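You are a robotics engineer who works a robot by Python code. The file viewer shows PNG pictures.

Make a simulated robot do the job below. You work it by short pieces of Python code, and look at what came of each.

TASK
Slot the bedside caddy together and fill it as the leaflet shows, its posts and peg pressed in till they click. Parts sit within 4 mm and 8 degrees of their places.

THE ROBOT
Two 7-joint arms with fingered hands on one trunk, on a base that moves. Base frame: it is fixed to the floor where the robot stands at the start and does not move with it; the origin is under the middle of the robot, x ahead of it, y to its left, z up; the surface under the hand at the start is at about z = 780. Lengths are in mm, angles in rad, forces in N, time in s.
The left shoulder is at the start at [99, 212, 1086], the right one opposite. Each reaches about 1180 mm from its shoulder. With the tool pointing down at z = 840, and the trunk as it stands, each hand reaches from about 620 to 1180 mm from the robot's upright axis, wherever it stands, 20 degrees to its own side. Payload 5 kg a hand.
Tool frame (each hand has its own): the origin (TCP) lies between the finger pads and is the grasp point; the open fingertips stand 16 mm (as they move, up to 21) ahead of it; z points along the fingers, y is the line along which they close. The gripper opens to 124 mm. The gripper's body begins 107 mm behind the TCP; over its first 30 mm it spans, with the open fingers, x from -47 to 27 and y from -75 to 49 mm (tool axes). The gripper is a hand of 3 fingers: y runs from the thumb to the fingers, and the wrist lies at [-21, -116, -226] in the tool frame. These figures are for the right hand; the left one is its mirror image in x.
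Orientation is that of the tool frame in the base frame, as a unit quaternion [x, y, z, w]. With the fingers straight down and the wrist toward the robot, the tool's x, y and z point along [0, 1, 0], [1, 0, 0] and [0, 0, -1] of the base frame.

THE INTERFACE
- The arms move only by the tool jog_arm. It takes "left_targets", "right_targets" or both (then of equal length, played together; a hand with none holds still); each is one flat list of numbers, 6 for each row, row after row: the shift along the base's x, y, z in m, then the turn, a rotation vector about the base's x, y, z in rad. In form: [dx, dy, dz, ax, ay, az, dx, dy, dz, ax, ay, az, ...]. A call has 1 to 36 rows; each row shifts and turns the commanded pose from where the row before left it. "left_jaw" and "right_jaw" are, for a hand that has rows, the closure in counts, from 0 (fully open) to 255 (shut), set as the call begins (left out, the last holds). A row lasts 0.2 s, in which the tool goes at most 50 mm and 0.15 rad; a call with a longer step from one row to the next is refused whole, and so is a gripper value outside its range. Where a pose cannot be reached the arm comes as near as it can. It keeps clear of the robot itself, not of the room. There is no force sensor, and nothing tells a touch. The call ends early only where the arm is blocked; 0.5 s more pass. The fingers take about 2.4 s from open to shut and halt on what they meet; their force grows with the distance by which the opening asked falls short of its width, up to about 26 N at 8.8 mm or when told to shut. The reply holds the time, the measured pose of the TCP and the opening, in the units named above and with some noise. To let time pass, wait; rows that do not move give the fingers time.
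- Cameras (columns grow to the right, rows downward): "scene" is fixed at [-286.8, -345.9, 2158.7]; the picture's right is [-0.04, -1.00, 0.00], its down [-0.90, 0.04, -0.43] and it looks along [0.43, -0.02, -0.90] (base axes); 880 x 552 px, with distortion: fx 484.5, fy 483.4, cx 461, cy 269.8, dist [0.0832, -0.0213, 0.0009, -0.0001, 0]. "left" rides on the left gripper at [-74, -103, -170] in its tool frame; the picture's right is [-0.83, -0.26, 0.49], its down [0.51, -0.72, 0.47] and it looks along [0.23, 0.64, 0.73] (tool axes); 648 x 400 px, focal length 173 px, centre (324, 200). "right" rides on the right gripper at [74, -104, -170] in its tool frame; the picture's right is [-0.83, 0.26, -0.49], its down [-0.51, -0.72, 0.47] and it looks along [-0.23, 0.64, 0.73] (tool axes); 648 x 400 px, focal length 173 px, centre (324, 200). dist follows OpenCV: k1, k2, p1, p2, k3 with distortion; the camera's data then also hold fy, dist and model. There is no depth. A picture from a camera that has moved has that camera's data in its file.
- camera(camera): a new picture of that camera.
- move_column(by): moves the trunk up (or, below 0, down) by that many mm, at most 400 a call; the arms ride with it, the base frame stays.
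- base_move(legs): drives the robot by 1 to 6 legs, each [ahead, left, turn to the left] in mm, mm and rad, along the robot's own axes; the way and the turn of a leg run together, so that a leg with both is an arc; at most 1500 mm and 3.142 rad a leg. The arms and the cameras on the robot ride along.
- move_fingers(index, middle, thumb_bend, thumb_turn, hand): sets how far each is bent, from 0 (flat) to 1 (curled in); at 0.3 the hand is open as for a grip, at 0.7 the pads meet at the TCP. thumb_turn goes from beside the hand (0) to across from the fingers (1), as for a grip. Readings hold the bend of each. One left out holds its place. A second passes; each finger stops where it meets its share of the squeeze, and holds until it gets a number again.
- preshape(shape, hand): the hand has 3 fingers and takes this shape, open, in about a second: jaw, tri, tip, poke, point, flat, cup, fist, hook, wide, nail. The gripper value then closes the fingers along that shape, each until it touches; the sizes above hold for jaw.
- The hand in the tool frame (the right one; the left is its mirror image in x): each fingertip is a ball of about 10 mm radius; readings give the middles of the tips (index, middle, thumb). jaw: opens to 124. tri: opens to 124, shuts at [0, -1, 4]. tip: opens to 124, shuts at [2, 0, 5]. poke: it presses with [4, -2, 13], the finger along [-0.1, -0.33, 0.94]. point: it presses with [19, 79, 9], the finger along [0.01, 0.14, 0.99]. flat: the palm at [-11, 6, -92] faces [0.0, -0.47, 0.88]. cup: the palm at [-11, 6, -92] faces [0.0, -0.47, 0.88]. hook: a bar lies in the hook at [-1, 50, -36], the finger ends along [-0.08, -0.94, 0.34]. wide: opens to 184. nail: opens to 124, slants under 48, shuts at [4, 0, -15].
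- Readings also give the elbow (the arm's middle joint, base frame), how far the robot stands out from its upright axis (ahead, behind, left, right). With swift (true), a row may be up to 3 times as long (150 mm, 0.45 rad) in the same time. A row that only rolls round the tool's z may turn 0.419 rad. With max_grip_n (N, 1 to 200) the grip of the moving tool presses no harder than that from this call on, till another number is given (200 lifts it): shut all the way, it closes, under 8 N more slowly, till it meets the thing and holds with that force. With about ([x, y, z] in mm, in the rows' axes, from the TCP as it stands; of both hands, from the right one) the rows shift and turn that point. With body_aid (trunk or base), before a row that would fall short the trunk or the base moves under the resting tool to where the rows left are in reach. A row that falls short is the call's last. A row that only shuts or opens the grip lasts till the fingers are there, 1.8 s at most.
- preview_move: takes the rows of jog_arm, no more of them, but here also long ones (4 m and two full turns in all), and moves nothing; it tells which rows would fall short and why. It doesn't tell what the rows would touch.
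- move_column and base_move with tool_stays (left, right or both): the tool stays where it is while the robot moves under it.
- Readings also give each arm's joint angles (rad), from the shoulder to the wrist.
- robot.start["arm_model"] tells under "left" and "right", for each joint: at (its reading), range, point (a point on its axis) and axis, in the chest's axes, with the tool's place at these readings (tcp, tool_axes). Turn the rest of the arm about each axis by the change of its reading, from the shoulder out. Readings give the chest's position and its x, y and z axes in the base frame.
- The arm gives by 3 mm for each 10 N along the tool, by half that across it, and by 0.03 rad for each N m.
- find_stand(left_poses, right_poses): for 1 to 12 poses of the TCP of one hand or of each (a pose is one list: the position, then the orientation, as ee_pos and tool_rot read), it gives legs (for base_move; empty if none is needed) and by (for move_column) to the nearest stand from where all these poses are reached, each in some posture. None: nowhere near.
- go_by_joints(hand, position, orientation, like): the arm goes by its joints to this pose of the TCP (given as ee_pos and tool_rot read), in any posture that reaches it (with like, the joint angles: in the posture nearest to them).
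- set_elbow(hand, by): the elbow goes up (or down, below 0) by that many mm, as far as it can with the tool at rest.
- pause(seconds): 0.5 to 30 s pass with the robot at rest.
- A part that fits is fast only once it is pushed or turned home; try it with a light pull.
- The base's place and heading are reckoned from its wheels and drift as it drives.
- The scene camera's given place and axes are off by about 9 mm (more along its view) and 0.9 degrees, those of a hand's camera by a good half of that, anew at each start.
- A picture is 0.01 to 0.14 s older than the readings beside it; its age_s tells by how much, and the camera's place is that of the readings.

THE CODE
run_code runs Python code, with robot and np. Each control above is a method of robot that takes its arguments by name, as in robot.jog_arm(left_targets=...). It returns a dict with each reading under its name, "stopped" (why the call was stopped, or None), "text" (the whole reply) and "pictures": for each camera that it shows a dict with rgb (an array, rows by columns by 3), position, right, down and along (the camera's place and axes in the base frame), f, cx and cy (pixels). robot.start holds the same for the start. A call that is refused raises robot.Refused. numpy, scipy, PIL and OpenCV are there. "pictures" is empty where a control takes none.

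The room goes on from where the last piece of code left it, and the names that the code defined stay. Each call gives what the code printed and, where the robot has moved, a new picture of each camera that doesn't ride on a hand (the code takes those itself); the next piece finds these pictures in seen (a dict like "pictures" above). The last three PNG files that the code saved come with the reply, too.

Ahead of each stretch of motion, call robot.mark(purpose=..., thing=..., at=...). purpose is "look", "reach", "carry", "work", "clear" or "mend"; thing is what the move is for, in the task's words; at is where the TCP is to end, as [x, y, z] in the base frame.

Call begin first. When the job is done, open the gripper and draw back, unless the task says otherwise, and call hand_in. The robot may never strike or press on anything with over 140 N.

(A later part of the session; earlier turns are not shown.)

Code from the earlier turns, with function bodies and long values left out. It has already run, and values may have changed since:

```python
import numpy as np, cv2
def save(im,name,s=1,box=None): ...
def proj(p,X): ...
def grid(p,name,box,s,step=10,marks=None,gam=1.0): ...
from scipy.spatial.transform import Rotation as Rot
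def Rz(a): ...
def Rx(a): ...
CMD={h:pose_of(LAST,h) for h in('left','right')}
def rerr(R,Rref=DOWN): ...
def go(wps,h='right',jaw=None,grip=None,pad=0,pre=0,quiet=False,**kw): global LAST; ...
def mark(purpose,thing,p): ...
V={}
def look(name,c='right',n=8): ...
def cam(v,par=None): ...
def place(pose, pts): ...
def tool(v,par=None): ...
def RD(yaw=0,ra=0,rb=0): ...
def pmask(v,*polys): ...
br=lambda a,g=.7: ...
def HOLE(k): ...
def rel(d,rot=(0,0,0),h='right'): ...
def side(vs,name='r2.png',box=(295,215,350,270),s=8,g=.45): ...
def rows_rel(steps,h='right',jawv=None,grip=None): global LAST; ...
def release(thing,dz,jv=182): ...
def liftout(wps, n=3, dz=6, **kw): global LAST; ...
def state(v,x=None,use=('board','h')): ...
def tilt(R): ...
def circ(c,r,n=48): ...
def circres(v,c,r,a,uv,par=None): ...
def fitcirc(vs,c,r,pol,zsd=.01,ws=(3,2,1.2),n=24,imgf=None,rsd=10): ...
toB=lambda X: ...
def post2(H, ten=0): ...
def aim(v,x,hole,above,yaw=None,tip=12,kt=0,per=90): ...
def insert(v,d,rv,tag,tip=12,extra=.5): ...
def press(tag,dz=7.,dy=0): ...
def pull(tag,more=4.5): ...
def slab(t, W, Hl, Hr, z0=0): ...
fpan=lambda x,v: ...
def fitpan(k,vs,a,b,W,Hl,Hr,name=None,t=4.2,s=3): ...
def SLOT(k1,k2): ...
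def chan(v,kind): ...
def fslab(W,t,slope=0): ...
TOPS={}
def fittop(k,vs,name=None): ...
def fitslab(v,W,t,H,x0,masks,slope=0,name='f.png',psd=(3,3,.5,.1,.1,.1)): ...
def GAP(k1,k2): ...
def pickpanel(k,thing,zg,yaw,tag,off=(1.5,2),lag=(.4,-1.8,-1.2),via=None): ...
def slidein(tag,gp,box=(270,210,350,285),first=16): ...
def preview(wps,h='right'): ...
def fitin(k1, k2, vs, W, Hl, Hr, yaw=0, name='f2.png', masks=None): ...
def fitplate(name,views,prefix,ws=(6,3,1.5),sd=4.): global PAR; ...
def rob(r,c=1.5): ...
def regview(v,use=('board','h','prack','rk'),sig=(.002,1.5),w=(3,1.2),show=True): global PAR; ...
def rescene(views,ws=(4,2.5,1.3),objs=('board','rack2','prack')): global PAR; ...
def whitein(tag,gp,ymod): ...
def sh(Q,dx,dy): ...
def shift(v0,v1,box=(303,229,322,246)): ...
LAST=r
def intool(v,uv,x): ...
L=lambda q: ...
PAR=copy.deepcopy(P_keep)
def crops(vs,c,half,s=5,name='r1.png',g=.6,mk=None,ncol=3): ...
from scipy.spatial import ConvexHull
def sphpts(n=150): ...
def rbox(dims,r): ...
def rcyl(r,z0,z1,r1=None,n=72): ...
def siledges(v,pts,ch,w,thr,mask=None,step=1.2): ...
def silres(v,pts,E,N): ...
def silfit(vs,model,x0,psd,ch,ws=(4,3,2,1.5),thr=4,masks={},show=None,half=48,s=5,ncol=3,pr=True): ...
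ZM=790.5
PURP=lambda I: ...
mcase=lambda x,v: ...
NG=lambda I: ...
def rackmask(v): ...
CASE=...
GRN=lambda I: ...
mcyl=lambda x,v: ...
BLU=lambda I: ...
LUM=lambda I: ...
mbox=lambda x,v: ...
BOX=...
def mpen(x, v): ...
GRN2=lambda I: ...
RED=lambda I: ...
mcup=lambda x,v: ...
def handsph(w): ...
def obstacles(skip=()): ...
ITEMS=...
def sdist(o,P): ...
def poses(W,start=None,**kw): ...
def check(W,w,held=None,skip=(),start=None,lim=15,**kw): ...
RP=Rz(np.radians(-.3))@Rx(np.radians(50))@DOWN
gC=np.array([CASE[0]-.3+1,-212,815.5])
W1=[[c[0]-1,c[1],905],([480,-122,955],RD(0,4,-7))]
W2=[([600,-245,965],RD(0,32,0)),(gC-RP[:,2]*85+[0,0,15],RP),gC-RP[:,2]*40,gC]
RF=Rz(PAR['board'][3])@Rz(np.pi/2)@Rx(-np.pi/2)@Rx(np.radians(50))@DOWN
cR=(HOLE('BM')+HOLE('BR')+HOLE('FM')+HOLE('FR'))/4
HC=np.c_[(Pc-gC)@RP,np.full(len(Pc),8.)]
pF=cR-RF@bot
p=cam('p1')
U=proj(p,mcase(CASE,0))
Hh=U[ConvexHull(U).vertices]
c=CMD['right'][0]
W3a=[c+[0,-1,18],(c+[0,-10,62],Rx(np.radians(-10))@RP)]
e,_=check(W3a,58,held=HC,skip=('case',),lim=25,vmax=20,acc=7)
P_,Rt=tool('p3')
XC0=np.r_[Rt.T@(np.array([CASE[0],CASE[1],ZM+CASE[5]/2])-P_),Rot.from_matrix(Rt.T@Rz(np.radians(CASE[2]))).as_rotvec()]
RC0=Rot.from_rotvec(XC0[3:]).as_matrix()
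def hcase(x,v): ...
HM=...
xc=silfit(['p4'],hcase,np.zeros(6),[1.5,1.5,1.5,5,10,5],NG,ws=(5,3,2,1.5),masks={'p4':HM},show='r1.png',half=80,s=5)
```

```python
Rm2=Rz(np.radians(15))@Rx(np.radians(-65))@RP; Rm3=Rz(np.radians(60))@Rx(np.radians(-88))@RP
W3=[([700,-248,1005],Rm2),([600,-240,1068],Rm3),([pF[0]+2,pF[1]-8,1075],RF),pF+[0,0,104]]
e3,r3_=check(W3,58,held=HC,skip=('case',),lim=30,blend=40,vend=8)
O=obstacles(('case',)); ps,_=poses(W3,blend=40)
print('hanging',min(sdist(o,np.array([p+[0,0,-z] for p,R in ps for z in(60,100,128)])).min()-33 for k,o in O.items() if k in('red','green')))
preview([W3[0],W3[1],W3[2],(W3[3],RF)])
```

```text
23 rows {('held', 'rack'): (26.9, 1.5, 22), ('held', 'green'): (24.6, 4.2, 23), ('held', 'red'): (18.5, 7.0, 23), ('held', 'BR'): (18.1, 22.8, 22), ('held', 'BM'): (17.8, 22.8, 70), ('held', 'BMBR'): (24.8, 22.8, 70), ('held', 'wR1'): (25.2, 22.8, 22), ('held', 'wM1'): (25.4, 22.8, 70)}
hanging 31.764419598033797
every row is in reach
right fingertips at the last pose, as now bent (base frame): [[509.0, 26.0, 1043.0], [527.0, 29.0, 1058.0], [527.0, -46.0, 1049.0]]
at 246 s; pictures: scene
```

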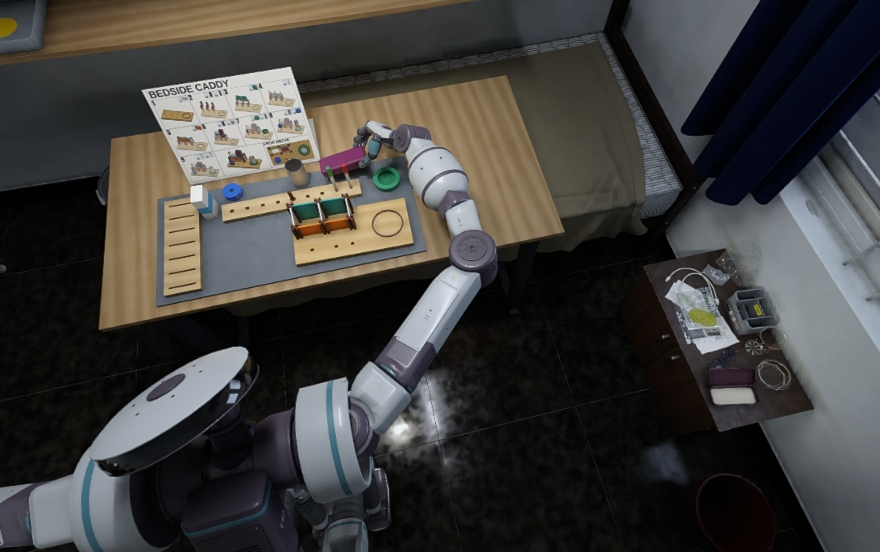

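```python
r=go(W3,blend=40,vend=8,pad=1); state('p5',use=('board','h','rk','prack','mat'))
xc=silfit(['p5'],hcase,xc,[1.5,1.5,1.5,5,10,5],NG,ws=(5,3,2,1.5),masks={'p5':HM},show='r1.png',half=90,s=5)
def casepose(x,v):
    P_,Rt=tool(v); Q=Rot.from_rotvec(np.radians(x[3:6])).as_matrix(); R=Rt@Q@RC0; c=P_+Rt@(Q@XC0[:3]+x[:3])
    Ru=np.c_[-R[:,2],R[:,0],-R[:,1]]; return c+R[:,1]*CASE[4]/2,Ru
pb,Ru=casepose(xc,'p5'); print(pb,cR,tilt(Ru),np.linalg.det(Ru),np.degrees(PAR['board'][3]))
```

```text
t=250.7 stop=None pos [ 503.4 -112.  1052.4] dev [-1.3 -3.1 -0.8] rot dev [-0.16, 0.13, -0.3] open 51.6 tips [[7.1, 36.0, 4.6], [-14.8, 35.6, 4.9], [0.4, -39.2, 4.0]]
p5 view corr [0.08, -0.33, -0.19] [-0.39, 4.65, 1.55] n 311 res 0.22
p5 tool [505.22, -106.85, 1052.43] lag [0.51, 2.06, -0.81] rot [-32.1 -30.6  83.7] part [537.11, -111.94, 1015.29]
fit [3.186, -0.337, 3.449, -1.659, -0.892, -0.409] sd [1.02, 0.53, 1.13, 0.4, 0.6, 0.38] [('p5', 142, 0.17)]
[ 514.1 -105.9  912.3] [ 511.7 -110.6  813.5] [ 0.9 -1.1 -0.7] 0.9999999999999997 -1.9837748038587046
at 251 s; pictures: scene, r1.png
```

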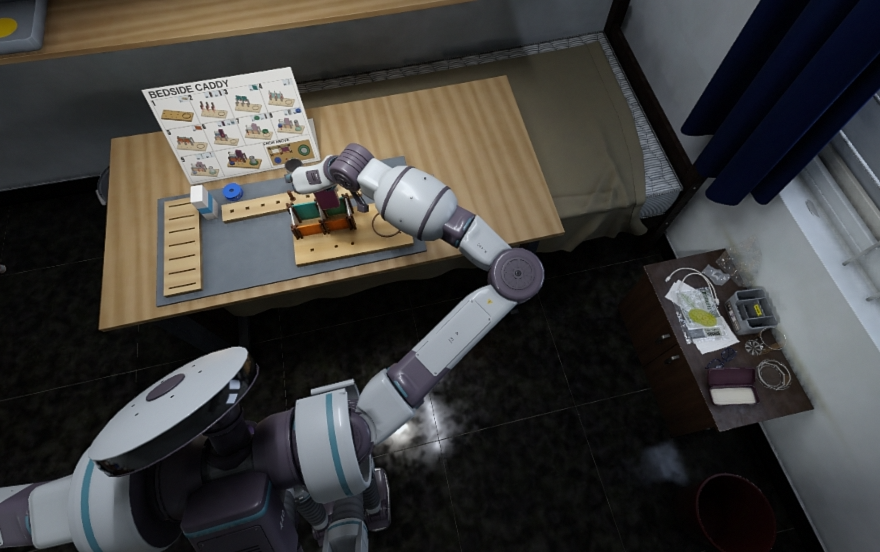

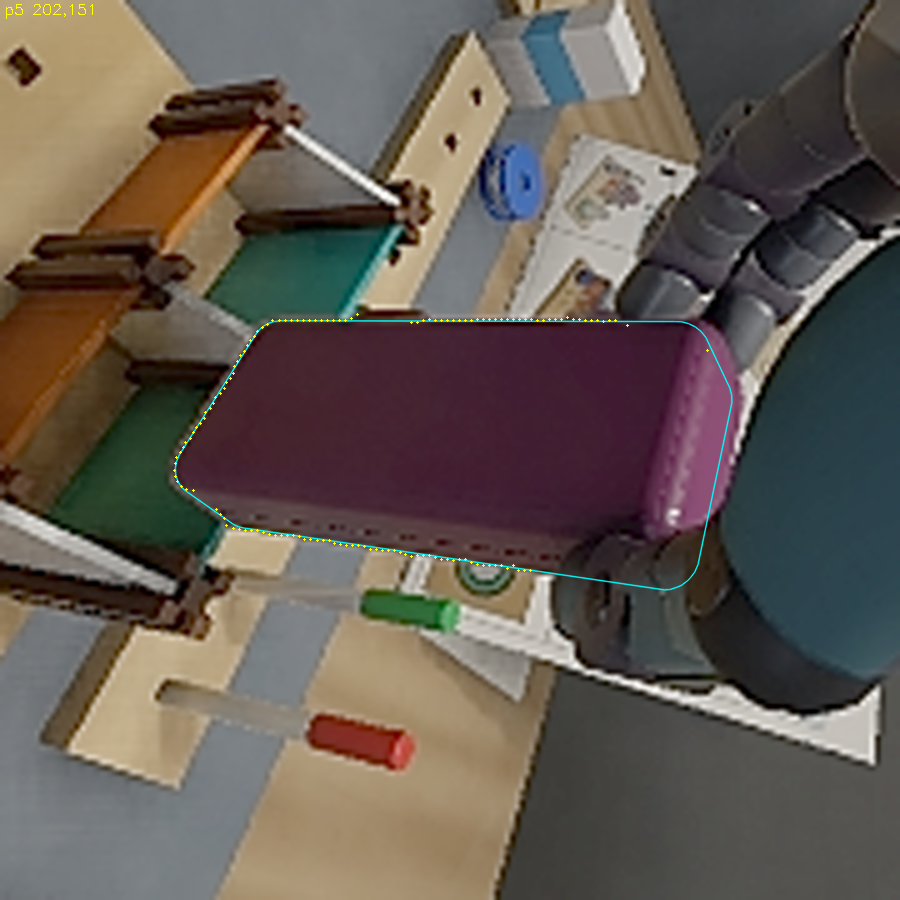

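```python
rescene(['p5','p4','p1','o6'],objs=('board','rack2'))
cR=(HOLE('BM')+HOLE('BR')+HOLE('FM')+HOLE('FR'))/4; cL=(HOLE('BM')+HOLE('BL')+HOLE('FM')+HOLE('FL'))/4
HM2=pmask('p5',[[311,266],[316,257],[334,255],[346,250],[348,238],[351,236],[351,220],[345,213],[324,214],[324,200],[345,170],[440,150],[440,320],[330,300],[311,282]])
x3=silfit(['p3'],hcase,np.zeros(6),[1,1,1,2,2,2],NG,ws=(3,2,1.5),masks={'p3':HM2}); print(casepose(x3,'p3')[0],CASE)
xc=silfit(['p5'],hcase,np.zeros(6),[.7,1,.7,5,10,5],NG,ws=(5,3,2,1.5),masks={'p5':HM2})
pb,Ru=casepose(xc,'p5'); print(pb,cR,tilt(Ru),np.degrees(PAR['board'][3]))
p=cam('p5'); mk=[proj(p,place(PAR['board'],TOPS[k])+np.array([[1,1,0],[1,-1,0],[-1,-1,0],[-1,1,0],[1,1,0]])*w) for k in TOPS for w in(4.7,)]
U=proj(p,hcase(xc,'p5')); Hh=U[ConvexHull(U).vertices]
grid(V['p5'],'r1.png',(180,150,370,300),6,marks=mk+[np.r_[Hh,Hh[:1]]],gam=.45)
look('Sp5','scene',10); p=cam('Sp5'); U=proj(p,hcase(xc,'p5')); Hh=U[ConvexHull(U).vertices]
mk=[proj(p,place(PAR['board'],TOPS[k])) for k in TOPS]
grid(V['Sp5'],'r2.png',(280,160,380,250),9,marks=mk+[np.r_[Hh,Hh[:1]]],gam=.45)
```

```text
board [513.6525, -69.6172, 813.4648, -0.0343] moved [0.589, 0.157, -0.003, 0.0]
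rack2 [633.3001, 19.848, 808.9214, 0.0036] moved [0.221, 0.11, 0.003, -0.0]
p5 [0.11, -0.12, 0.01] [1.2 3.6 2.5] 262 0.09
p4 [-0.1, -0.02, -0.11] [-0.4  3.6 -1.3] 254 0.13
p1 [-0.14, 0.01, -0.07] [-1.1  5.3 -0.2] 220 0.15
o6 [-0.14, 0.04, -0.09] [0.5 2.8 0.2] 341 0.12
fit [0.498, 0.666, 0.276, -0.513, -0.11, -1.063] sd [0.42, 0.55, 0.59, 0.39, 0.27, 0.4] [('p3', 155, 0.21)]
[703.9 -75.7 808.8] [ 703.4 -151.5   -0.3   58.3  150.7   36.7    8.5]
fit [1.11, 0.064, 0.416, -0.071, 0.109, 0.188] sd [0.42, 0.24, 0.45, 0.2, 0.27, 0.27] [('p5', 162, 0.2)]
[ 511.9 -107.9  916.2] [ 512.3 -110.4  813.5] [ 0.1  0.1 -2. ] -1.964921113721327
at 251 s; pictures: r1.png, r2.png
```

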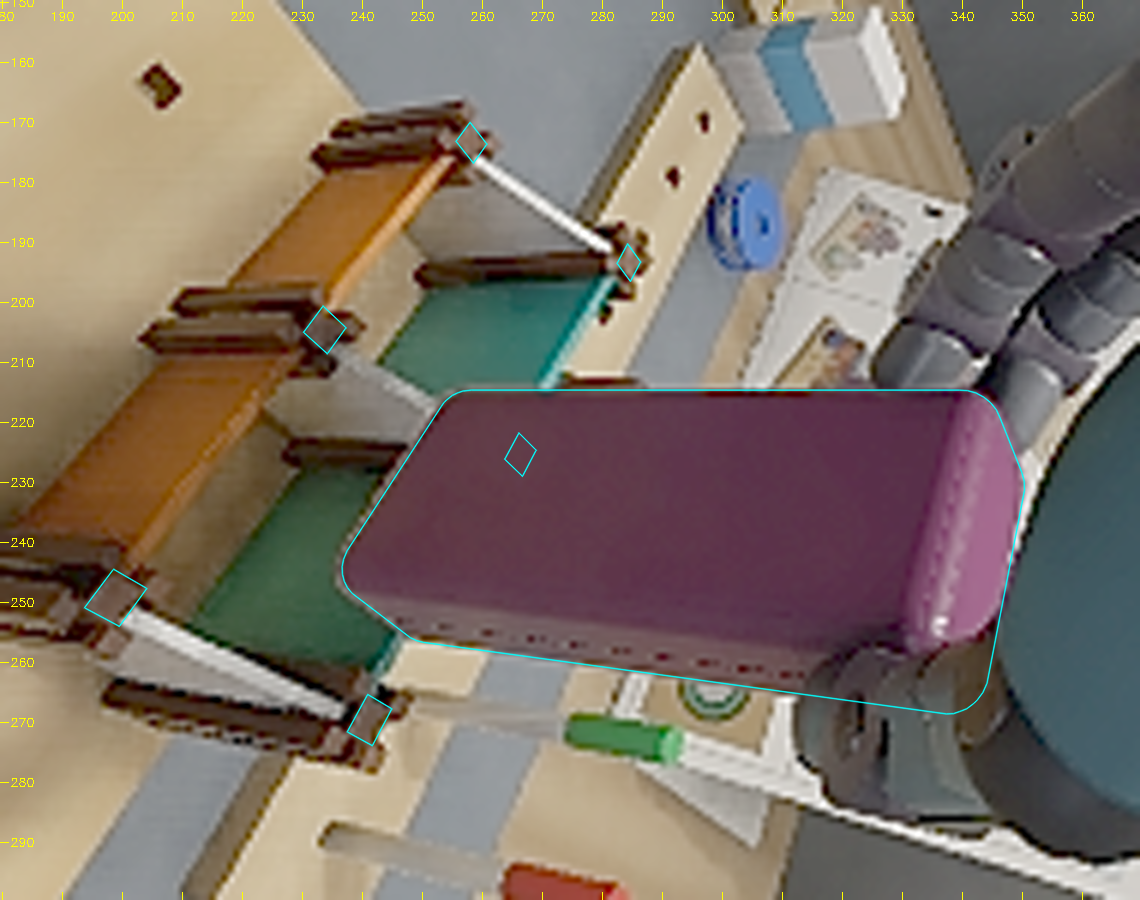

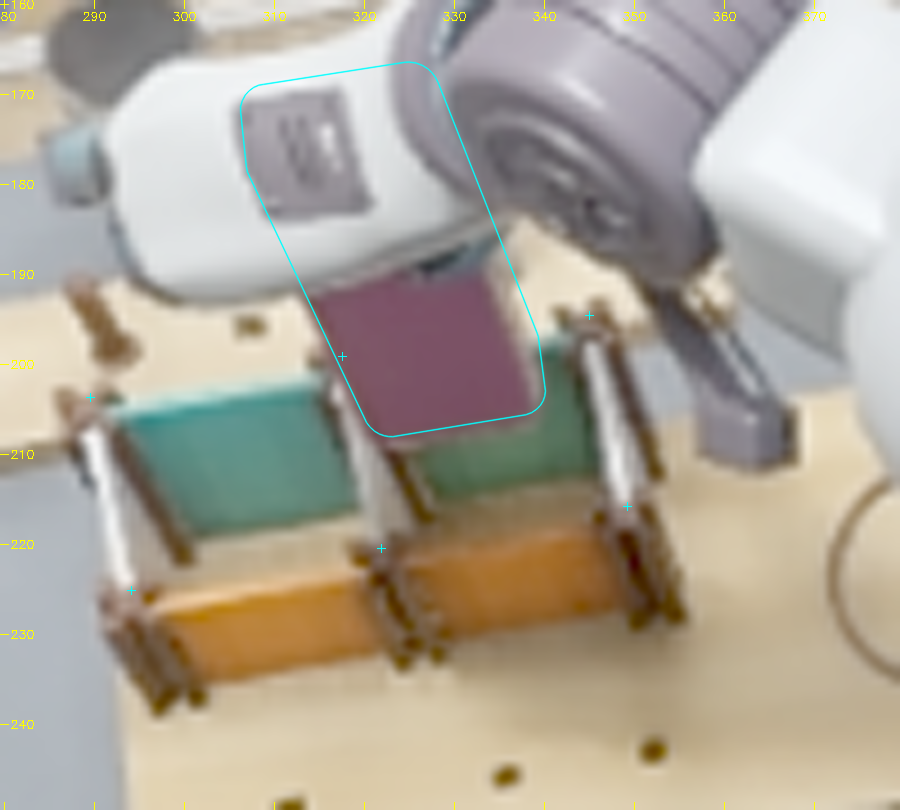

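```python
d=cR-pb
r=go([rel([d[0],d[1],-10]),rel([d[0],d[1],d[2]+7])],vmax=20,acc=7,vend=5,pad=1,blend=8); state('p6',use=('board','h','rk','prack','mat'))
pb,Ru=casepose(xc,'p6'); print(pb,cR,tilt(Ru))
p=cam('p6'); mk=[proj(p,place(PAR['board'],TOPS[k])+np.array([[1,1,0],[1,-1,0],[-1,-1,0],[-1,1,0],[1,1,0]])*w) for k in TOPS for w in(4.7,)]
U=proj(p,hcase(xc,'p6')); Hh=U[ConvexHull(U).vertices]
grid(V['p6'],'r1.png',(190,150,380,320),6,marks=mk+[np.r_[Hh,Hh[:1]]],gam=.45)
```

```text
t=252.6 stop=None pos [ 505.6 -114.   954.7] dev [ 0.5 -2.6 -2.8] rot dev [-0.16, 0.13, -0.3] open 51.6 tips [[7.1, 36.0, 4.6], [-14.8, 35.6, 4.9], [0.4, -39.2, 4.0]]
p6 view corr [0.1, -0.13, -0.24] [1.9, 3.85, 0.57] n 317 res 0.26
p6 tool [507.16, -109.56, 955.94] lag [2.06, 1.88, -1.58] rot [-32.  -30.4  83.8] part [538.95, -114.66, 918.71]
[ 512.9 -110.3  819.3] [ 512.3 -110.4  813.5] [ 0.1  0.  -2.2]
at 253 s; pictures: scene, r1.png
```

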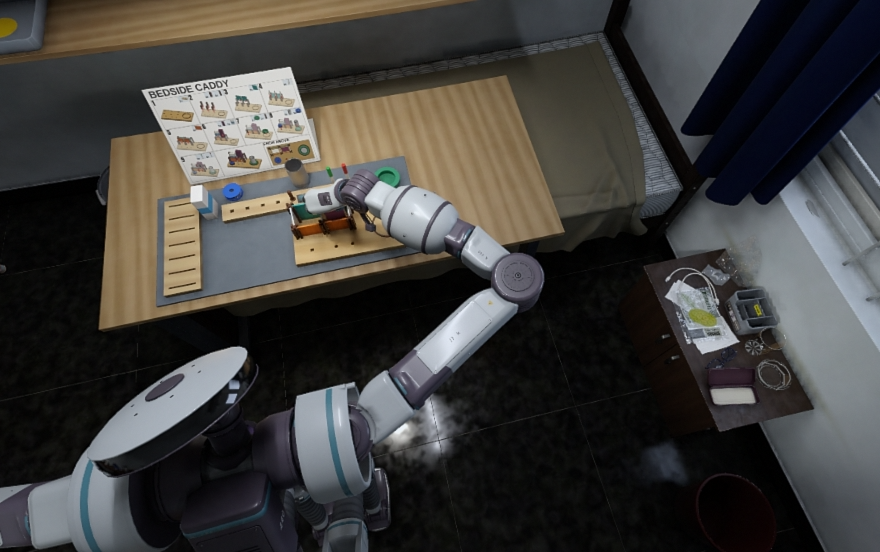

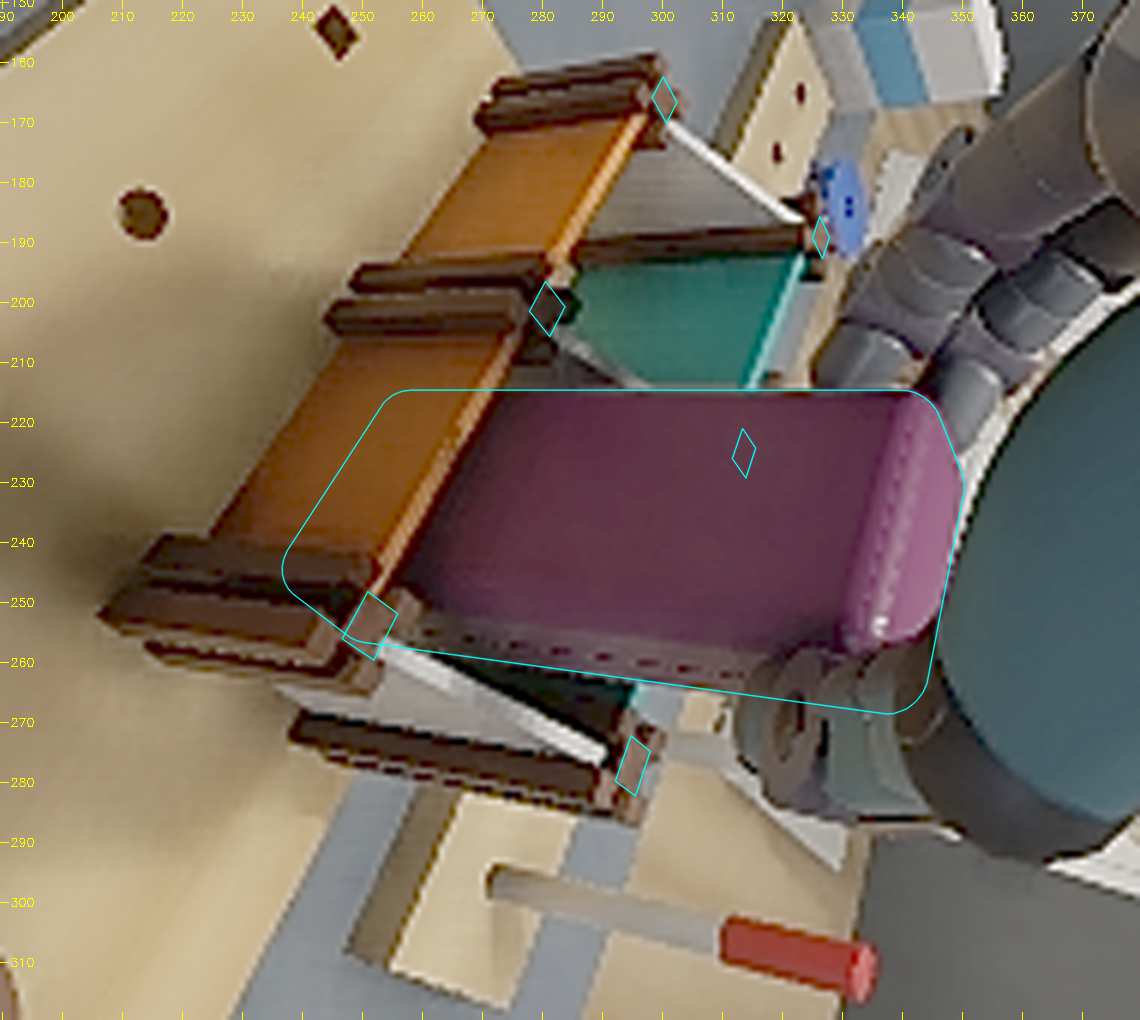

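```python
rows_rel([[-.4,0,-3],[0,0,-2.5],[0,0,-1.7],[0,0,0]]); state('p7',use=('board','h','rk','prack','mat'))
pb,Ru=casepose(xc,'p7'); print(pb,cR,tilt(Ru))
```

```text
t=253.4 stop=None pos [ 505.2 -113.2  949.5] dev [ 0.5 -1.7 -0.8] rot dev [-0.22, -0.01, -0.19] open 51.6 tips [[7.1, 36.0, 4.6], [-14.8, 35.6, 4.9], [0.4, -39.2, 4.0]]
p7 view corr [0.08, -0.36, -0.26] [2.38, 4.51, -0.76] n 354 res 0.36
p7 tool [507.4, -109.1, 949.61] lag [2.7, 2.35, -0.71] rot [-32.1 -30.8  83.7] part [539.38, -114.07, 912.53]
[ 513.8 -109.4  813. ] [ 512.3 -110.4  813.5] [ 0.2 -0.2 -2.1]
at 253 s; pictures: scene
```

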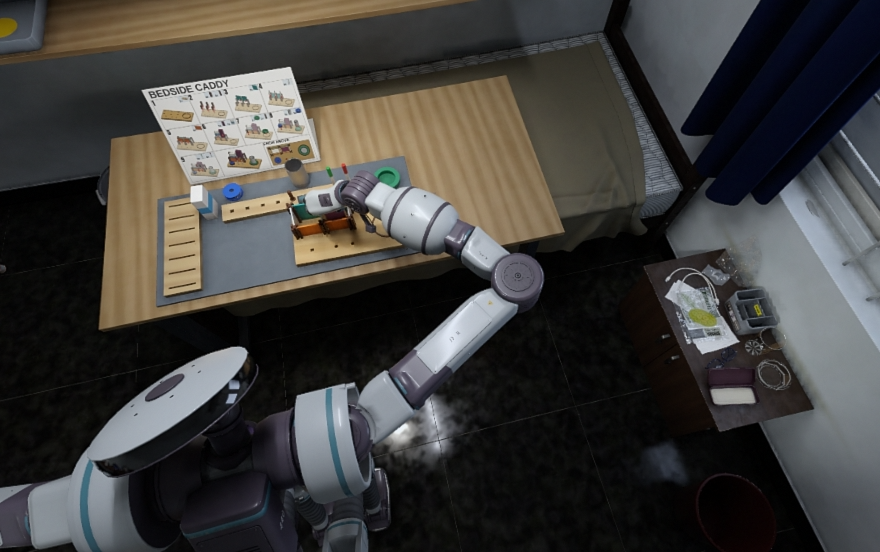

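```python
ITEMS['case']=('box',cR+[0,0,75],PAR['board'][3],np.array([18,29,75]))
release('purple case',0,92); look('p8')
gB=np.array([BOX[0]-2,BOX[1]+1,891.]); RB=RD(90); c=CMD['right'][0]; lag=np.array([1,1.5,-1.2])
W=[c+[-8,0,45],([520,-20,1005],RD(90,0,-25)),([gB[0]-12,gB[1]-15,965],RB),gB-lag+[0,0,35],gB-lag+[0,0,8]]
e,_=check(W,78,blend=25,vend=8,lim=20)
preview([(W[0],CMD['right'][1]),W[1],W[2],(gB,RB),([600,130,1040],RD(45)),(cL+[0,0,200],RD(-2)),(cL+[0,0,100],RD(-2))])
side(['p7','p8'],box=(260,170,380,310),s=5)
```

```text
t=255.2 stop=None pos [ 505.  -113.4  949.2] dev [ 0.3 -1.9 -1.1] rot dev [-0.2, 0.14, -0.2] open 77.9 tips [[9.0, 49.4, 4.8], [-15.4, 49.0, 4.9], [0.1, -49.8, 4.0]]
16 rows {('hand', 'case'): (8.1, 0.8, 0)}
every row is in reach
right fingertips at the last pose, as now bent (base frame): [[558.0, 89.0, 907.0], [562.0, 65.0, 907.0], [462.0, 63.0, 908.0]]
at 255 s; pictures: scene, r2.png
```

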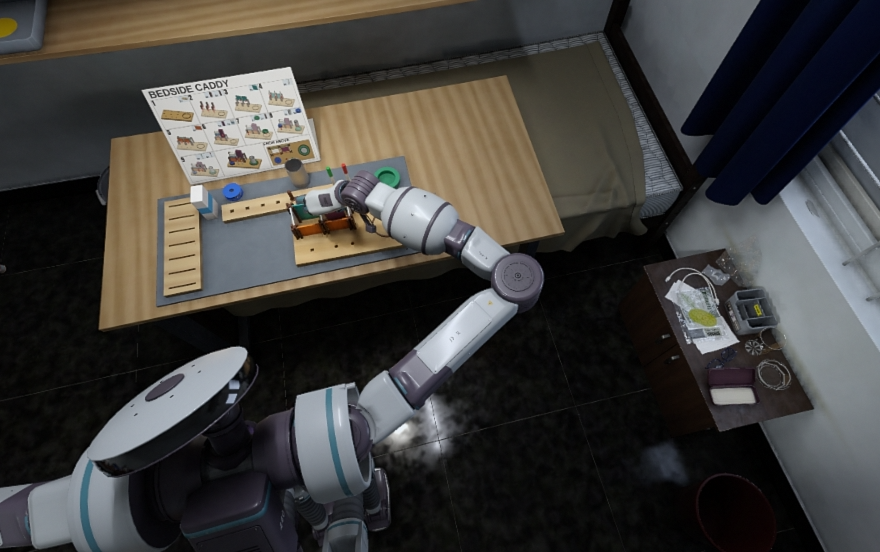

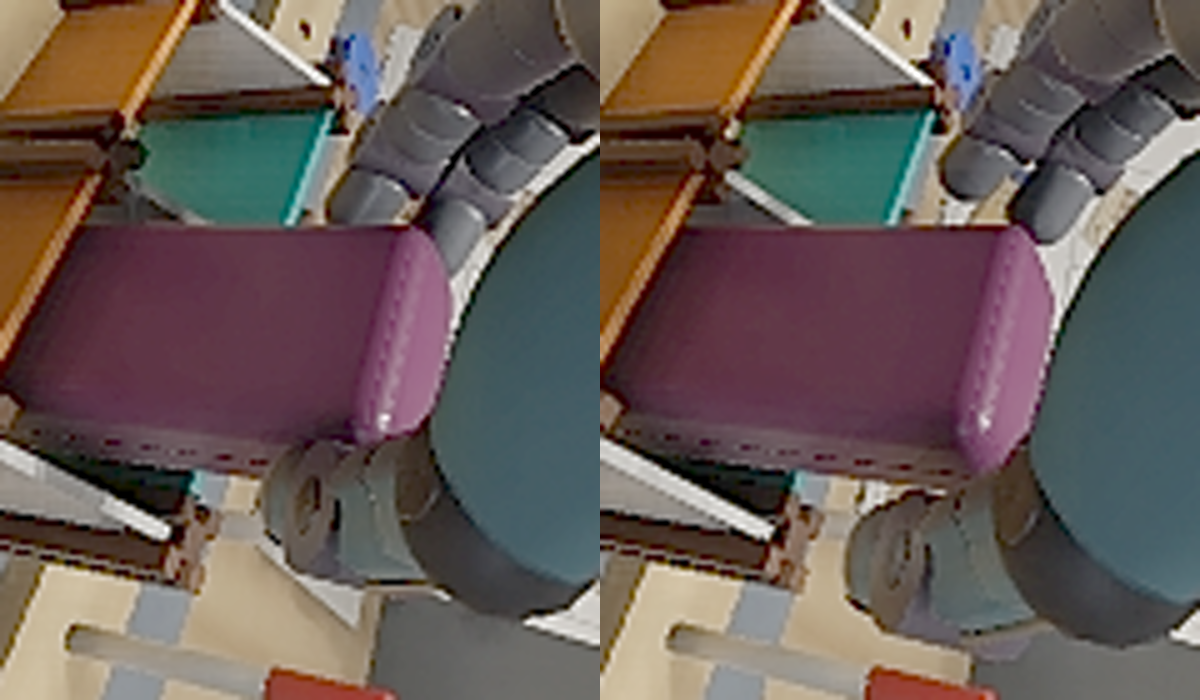

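```python
mark('reach','white and blue box',gB)
W=[c+[-8,0,50],([520,-20,1008],RD(90,0,-25)),([gB[0]-12,gB[1]-15,965],RB),gB-lag+[0,0,35],gB-lag+[0,0,8]]
r=go(W,blend=25,vend=8,pad=1); state('q1',use=('board','h','rk','prack','mat')); print(gB-tool('q1')[0],rerr(tool('q1')[1],RB))
p=cam('q1'); U=proj(p,mbox(BOX,0)); Hh=U[ConvexHull(U).vertices]
grid(V['q1'],'r1.png',(220,150,420,330),5,step=20,marks=[np.r_[Hh,Hh[:1]]],gam=.55)
look('Sq1','scene',10); save(br(V['Sq1']['rgb']),'r2.png',7,(270,160,430,280))
```

```text
t=258.8 stop=None pos [654.3 268.5 898. ] dev [ 0.6 -2.2 -2.2] rot dev [-0.23, 0.02, -0.14] open 77.9 tips [[9.0, 49.4, 4.8], [-15.4, 49.0, 4.9], [0.1, -49.8, 4.0]]
q1 view corr [-0.05, -0.13, -0.02] [2.08, 3.1, -1.11] n 286 res 0.17
q1 tool [655.61, 270.47, 897.65] lag [1.92, -0.13, -2.55] rot [-0.3  0.1 89.9] part [656.15, 266.6, 848.59]
[-0.9  1.6 -6.7] [-0.3 -0.1 -0.1]
at 259 s; pictures: scene, r1.png, r2.png
```

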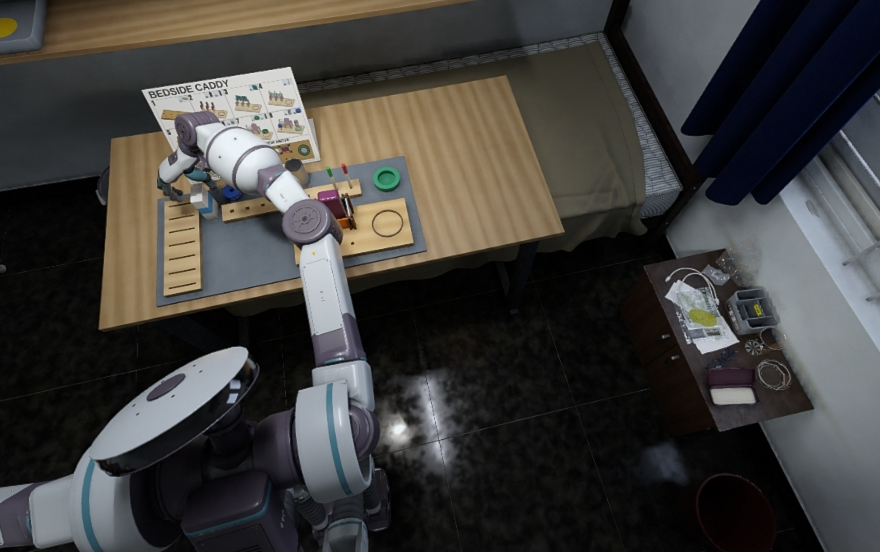

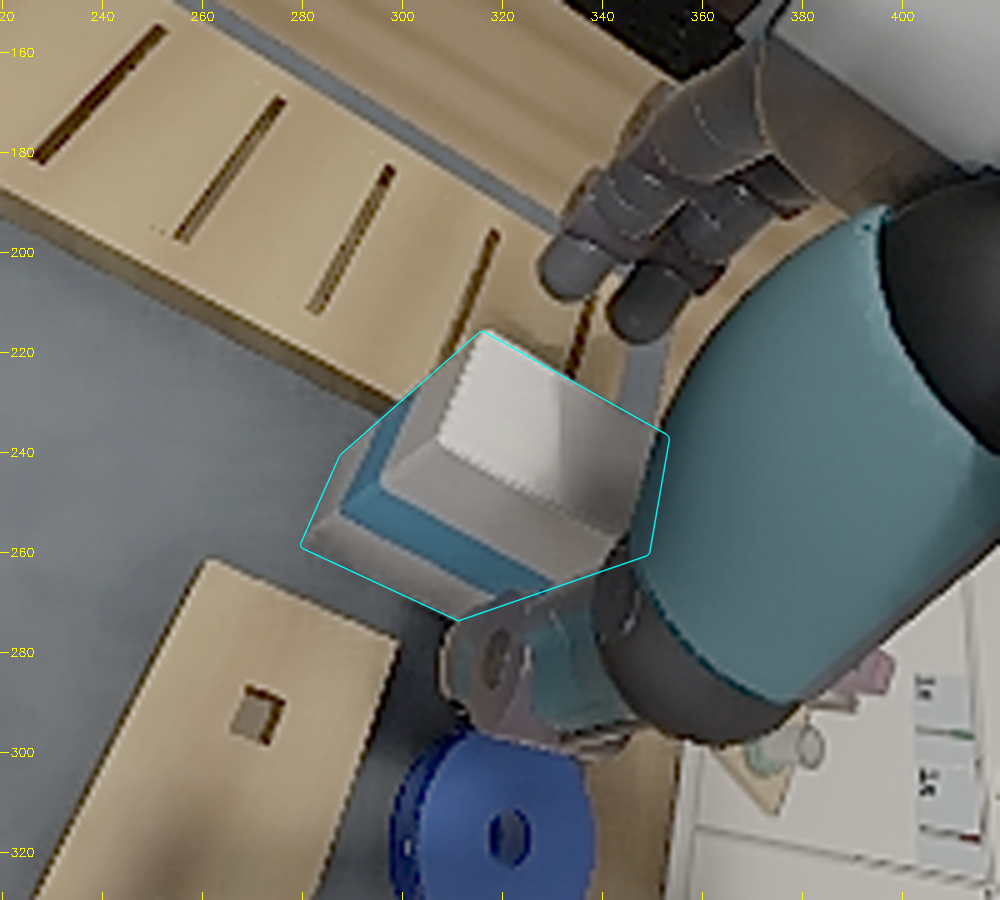

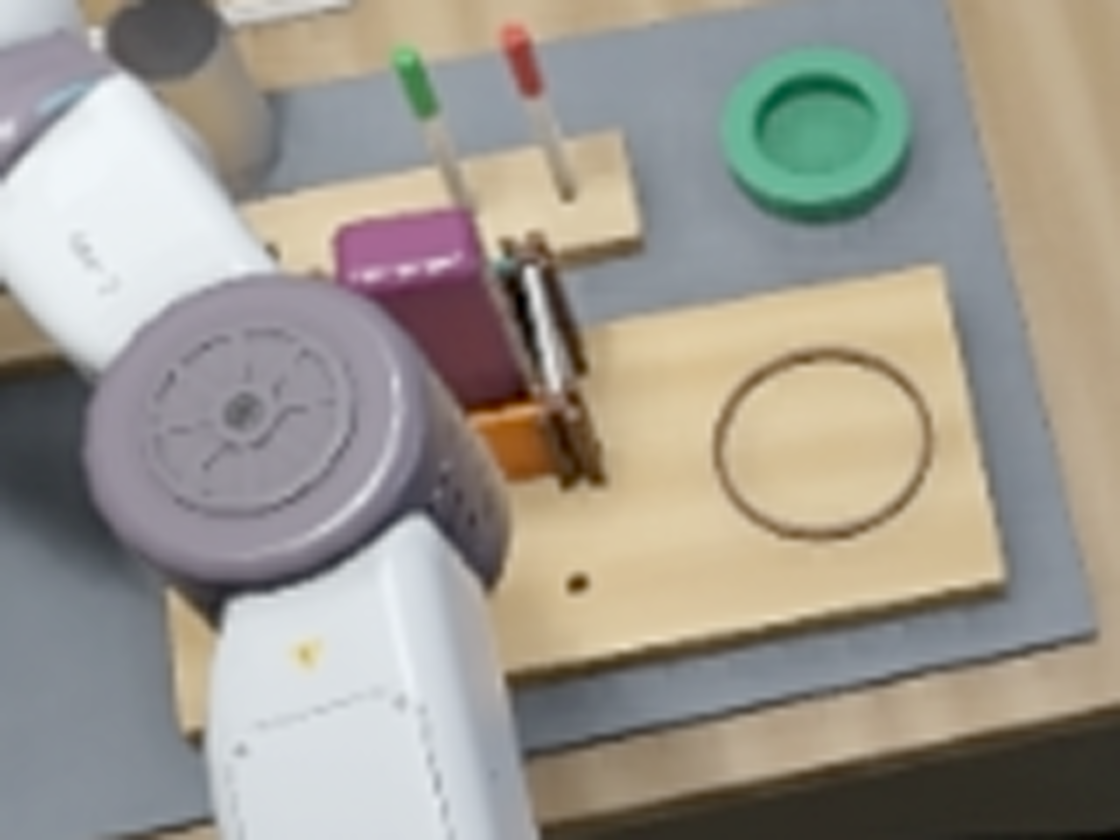

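```python
print(LAST['right_elbow'] if 'right_elbow' in LAST else [k for k in LAST if 'elbow' in k])
rows_rel([[-.5,1,-4],[0,0,-3]]+[[0,0,0]]*5,jawv=255,grip=10); state('q2',use=('board','h','rk','prack','mat'))
P_,Rt=tool('q2'); XB0=Rt.T@(np.array([BOX[0],BOX[1],ZM+BOX[5]/2])-P_); RB0=Rt.T@Rz(np.radians(BOX[2])); print(XB0)
def hbox(x,v):
    P_,Rt=tool(v); Q=Rot.from_rotvec(np.radians(x[3:6])).as_matrix()
    return ((rbox(BOX[3:6]-[.6,.6,.4],1.5)@RB0.T+XB0)@Q.T+x[:3])@Rt.T+P_
p=cam('q2'); U=proj(p,hbox(np.zeros(6),'q2')); Hh=U[ConvexHull(U).vertices]
grid(V['q2'],'r1.png',(260,190,380,300),8,step=10,marks=[np.r_[Hh,Hh[:1]]],gam=.55)
```

```text
[317.3, -28.2, 1119.3]
t=260.6 stop=None pos [653.7 267.9 891.6] dev [ 0.6 -3.7 -1.6] rot dev [-0.23, 0.02, -0.14] open 35.1 tips [[8.0, 25.4, 4.6], [-14.5, 24.7, 5.1], [-0.1, -31.2, 4.7]]
q2 view corr [0.07, -0.02, 0.03] [1.38, 3.51, -1.07] n 294 res 0.16
q2 tool [654.55, 271.2, 890.67] lag [1.37, -0.4, -2.53] rot [-0.3  0.1 89.9] part [655.14, 267.34, 841.61]
[-2.   0.1 47.8]
at 261 s; pictures: scene, r1.png
```

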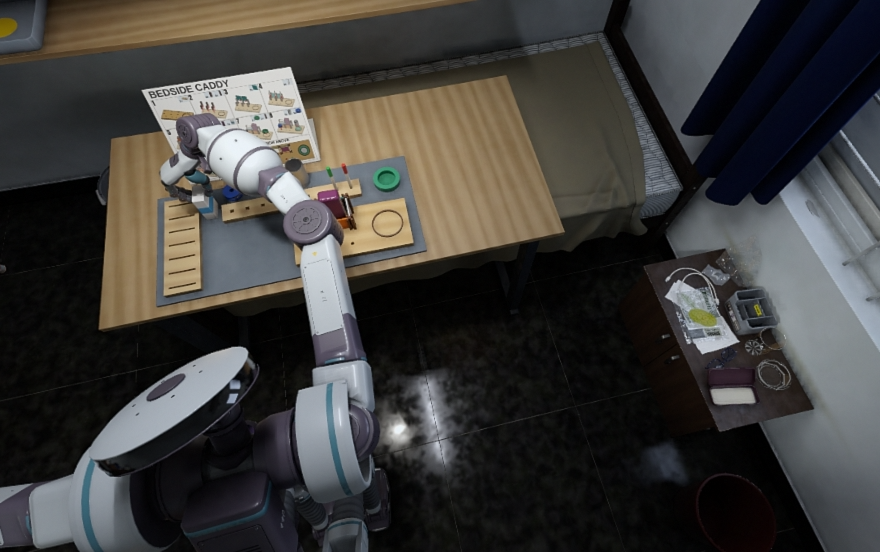

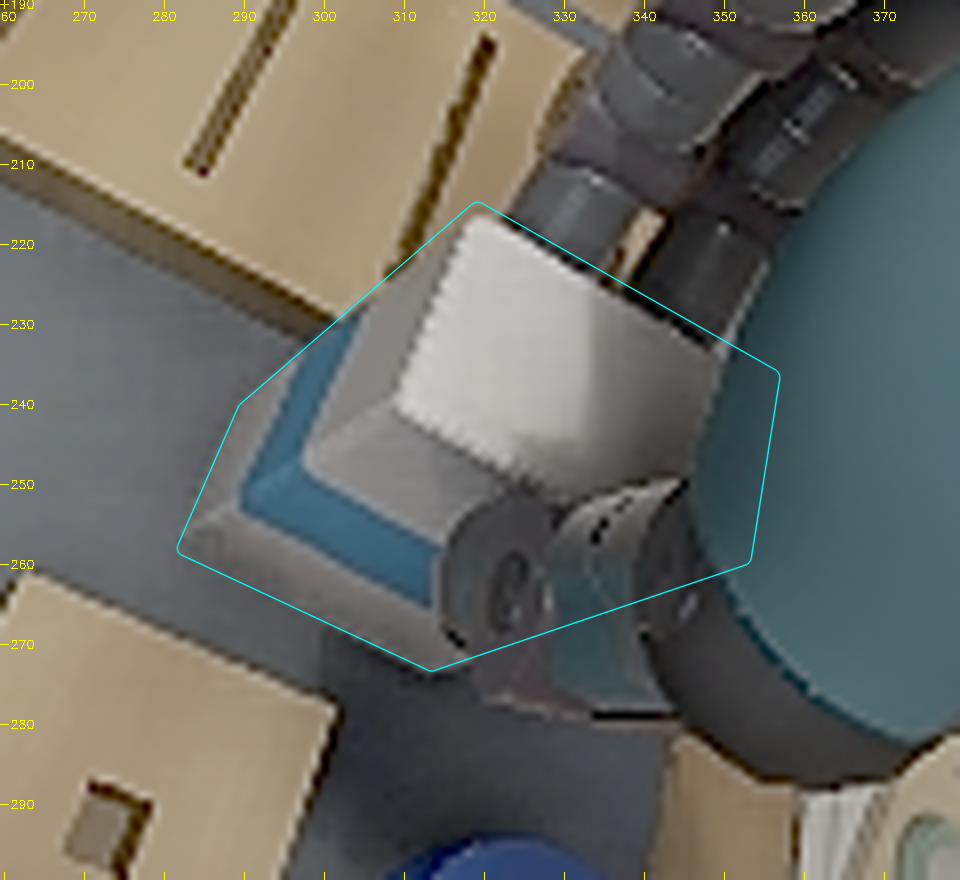

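```python
r=robot.camera(camera='right'); print({k:r[k] for k in r if 'right_open' in k or 'right_fingertips' in k or k=='t'})
look('q3'); regview('q3',use=('board','h','rk','prack','mat'))
p=cam('q3'); U=proj(p,hbox(np.zeros(6),'q3')); Hh=U[ConvexHull(U).vertices]
grid(V['q3'],'r1.png',(260,190,380,300),8,step=10,marks=[np.r_[Hh,Hh[:1]]],gam=.55)
```

```text
{}
q3 view corr [0.07, -0.02, 0.03] [1.38, 3.51, -1.06] n 294 res 0.16
at 261 s; pictures: r1.png
```

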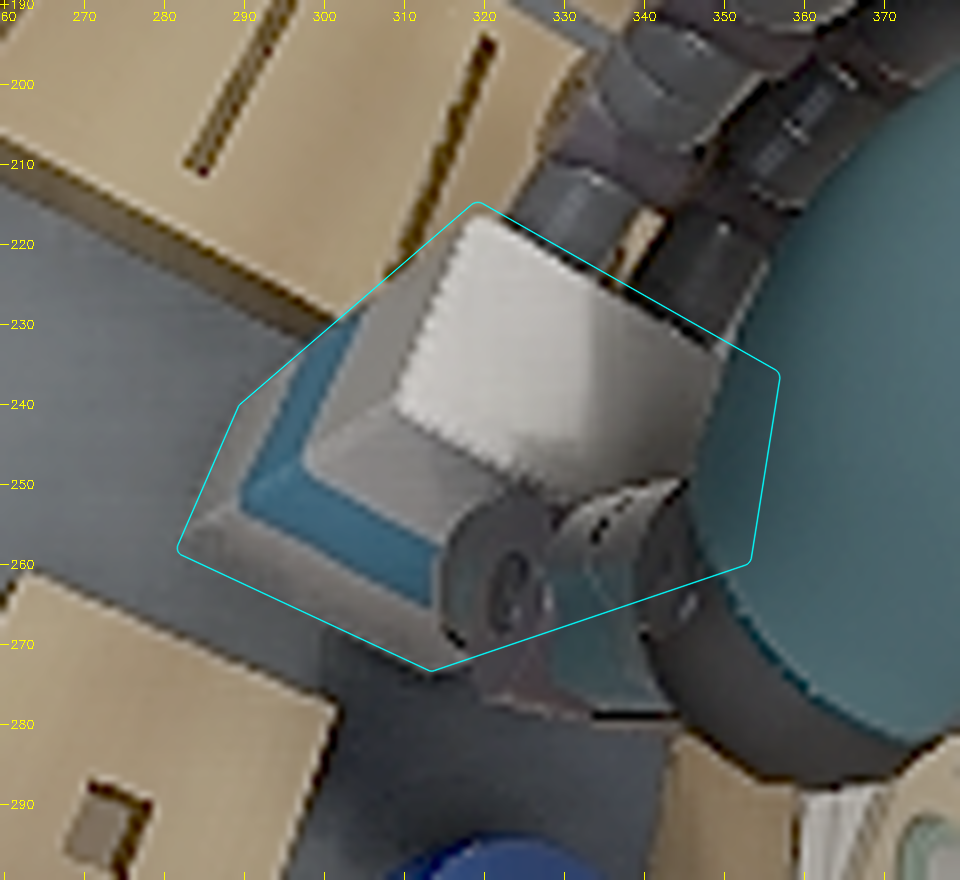

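```python
Pb=np.array([[x*27,y*14.5,z] for x in(-1,0,1) for y in(-1,1) for z in np.linspace(-50,50,8)])@RB0.T+XB0+[0,-2,0]; HB=np.c_[Pb,np.full(len(Pb),2.5)]
RL=RD(np.degrees(PAR['board'][3])); pL=cL-RL@(XB0+[0,-2,52.2]); c=CMD['right'][0]; lag=np.array([.5,-1.8,-1.8]); print(pL)
W=[[c[0],c[1],945],([585,140,1030],RD(45)),(pL-lag+[0,12,122],RL),pL-lag+[0,0,101]]
e,_=check(W,33,held=HB,skip=('box',),blend=35,vend=8,lim=25); check([pL],55,held=HB,skip=('box',),start=e)
mark('carry','white and blue box',pL)
liftout(W,blend=35,vend=8); state('q4',use=('board','h','rk','prack','mat'))
HMB=pmask('q4',[[313,258],[318,251],[326,247],[345,246],[347,233],[322,216],[324,205],[345,170],[440,150],[440,320],[330,295],[313,275]])
xb=silfit(['q4'],hbox,[0,-2,0,0,0,0],[1,1.5,.7,3,3,3],LUM,ws=(4,3,2,1.5),thr=-3,masks={'q4':HMB},show='r1.png',half=70,s=7)
def boxpose(x,v):
    P_,Rt=tool(v); Q=Rot.from_rotvec(np.radians(x[3:6])).as_matrix(); R=Rt@Q@RB0; c=P_+Rt@(Q@XB0+x[:3]); return c-R[:,2]*52.2,R@Rz(np.pi/2)
pb,Ru=boxpose(xb,'q4'); print(pb,cL,tilt(Ru))
```

```text
[517.  -26.9 913.5]
18 rows {('held', 'rack'): (16.0, 0.8, 16), ('held', 'prack'): (17.1, 0.0, 40), ('held', 'mat'): (5.0, 0.0, 32), ('held', 'table'): (13.5, 0.0, 32), ('held', 'BL'): (13.5, 17.8, 8), ('held', 'BM'): (14.2, 17.8, 40), ('held', 'wL1'): (20.9, 17.8, 8), ('held', 'BLBM'): (22.0, 17.8, 40), ('held', 'wM1'): (22.3, 17.8, 40), ('held', 'case'): (24.9, 17.8, 35)}
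5 rows {('hand', 'BL'): (10.9, 4.8, 0), ('hand', 'BM'): (7.1, 4.8, 6), ('hand', 'BLBM'): (3.3, 4.8, 6), ('held', 'BL'): (2.7, 1.0, 8), ('held', 'BM'): (3.3, 4.8, 40), ('held', 'wL1'): (8.0, 1.2, 8), ('held', 'BLBM'): (9.5, 4.8, 40), ('held', 'wM1'): (8.7, 4.8, 45), ('held', 'wL0'): (7.6, 2.0, 0), ('held', 'wM0'): (9.5, 4.8, 36), ('held', 'FL'): (2.7, 2.2, 0), ('held', 'FM'): (3.3, 4.8, 36), ('held', 'FLFM'): (9.6, 2.2, 0), ('held', 'board'): (-0.4, 4.8, 32)}
t=265.3 stop=None pos [ 517.6  -28.1 1015.1] dev [ 1.1 -3.  -1.2] rot dev [-0.05, 0.25, 0.12] open 27.8 tips [[9.1, 22.1, 4.5], [-16.8, 20.8, 5.9], [0.0, -28.5, 4.7]]
q4 view corr [-0.12, -0.13, -0.1] [-0.24, 1.89, -1.36] n 484 res 0.22
q4 tool [518.02, -25.79, 1013.87] lag [1.51, -0.72, -2.39] rot [-0.1  0.1 -1.9] part [514.23, -26.2, 964.8]
fit [-0.222, -3.206, 0.181, -1.974, -0.14, 3.519] sd [0.28, 0.52, 0.65, 0.37, 0.21, 0.65] [('q4', 89, 0.18)]
[518.1 -28.4 913.8] [515.1 -28.8 813.5] [-0.2 -2.1 -5.3]
at 265 s; pictures: scene, r1.png
```

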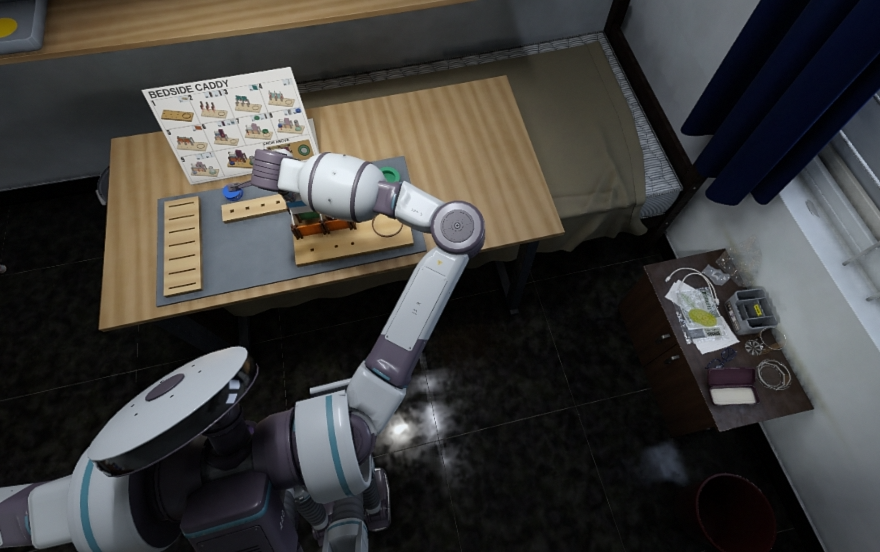

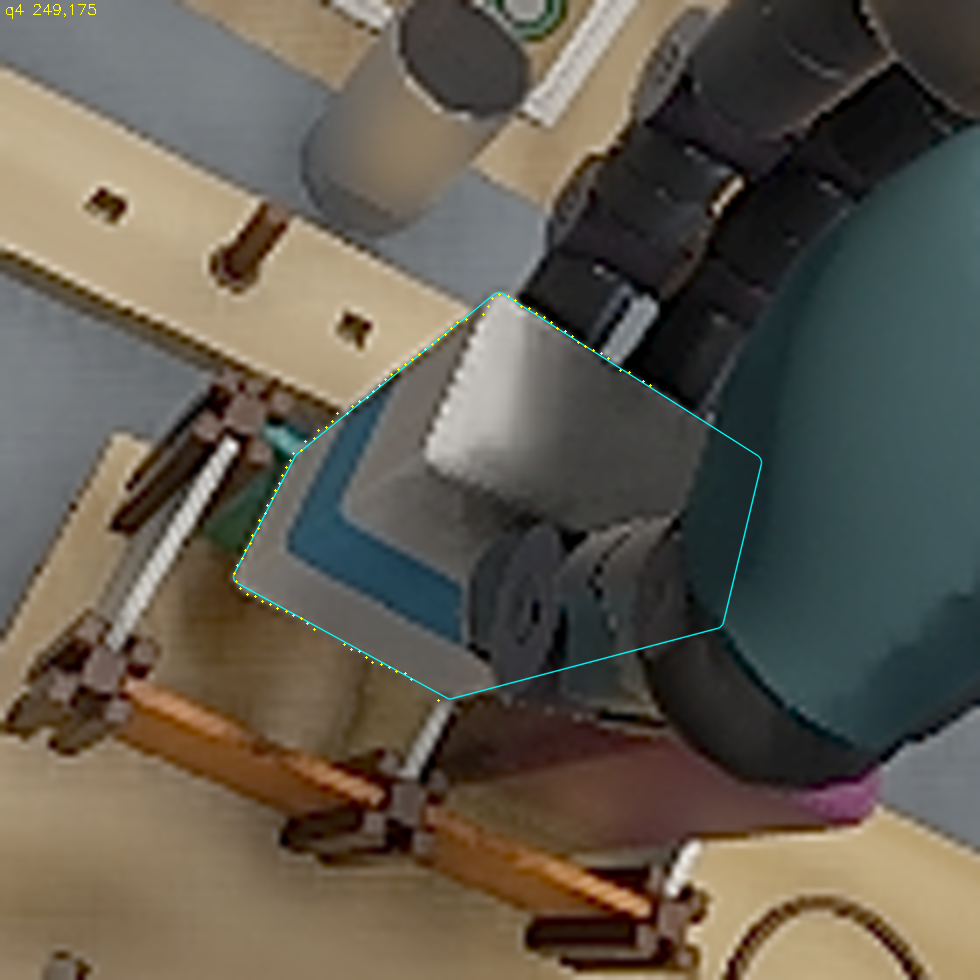

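```python
def aimobj(pb,Ru,v,target,yaw,kt=1,per=180):
    e=tilt(Ru); dy=0 if yaw is None else ((np.degrees(yaw)-e[2]+per/2)%per-per/2); rv=np.array([-kt*e[0],-kt*e[1],dy]); P_=tool(v)[0]
    d=np.array(target)-(P_+Rot.from_rotvec(np.radians(rv)).as_matrix()@(pb-P_)); print('aim',d.round(2).tolist(),'turn',rv); return d,rv
d,rv=aimobj(pb,Ru,'q4',cL+[0,0,93],PAR['board'][3],kt=.9)
r=go([rel(d,rv)],vmax=8,acc=5,pad=1); state('q5',use=('board','h','rk','prack'))
xb=silfit(['q5'],hbox,xb,[1,1,.3,2,2,2],LUM,ws=(2,1.5),thr=-3,masks={'q5':HMB})
pb,Ru=boxpose(xb,'q5'); print(pb,cL,tilt(Ru))
p=cam('q5'); mk=[proj(p,place(PAR['board'],TOPS[k])+np.array([[1,1,0],[1,-1,0],[-1,-1,0],[-1,1,0],[1,1,0]])*w) for k in TOPS for w in(4.7,)]
U=proj(p,hbox(xb,'q5')); Hh=U[ConvexHull(U).vertices]
grid(V['q5'],'r1.png',(240,200,380,315),7,marks=mk+[np.r_[Hh,Hh[:1]]],gam=.45)
```

```text
aim [0.04, -0.68, -7.34] turn [0.2 1.9 3.4]
t=266.2 stop=None pos [ 516.3  -28.3 1007.8] dev [-0.2 -2.6 -1.1] rot dev [0.2, 0.22, -0.33] open 27.8 tips [[9.1, 22.1, 4.5], [-16.8, 20.8, 5.9], [0.0, -28.5, 4.7]]
q5 tool [517.45, -27.39, 1006.79] lag [0.91, -1.64, -2.13] rot [0.3 1.8 1.1] part [512.24, -27.73, 957.85]
fit [-0.739, -3.35, 0.168, -1.857, 0.307, 4.285] sd [0.51, 0.44, 0.29, 0.49, 0.33, 0.83] [('q5', 83, 0.25)]
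[514.4 -29.2 906.7] [515.1 -28.8 813.5] [ 0.6 -0.3 -3.1]
at 266 s; pictures: scene, r1.png
```

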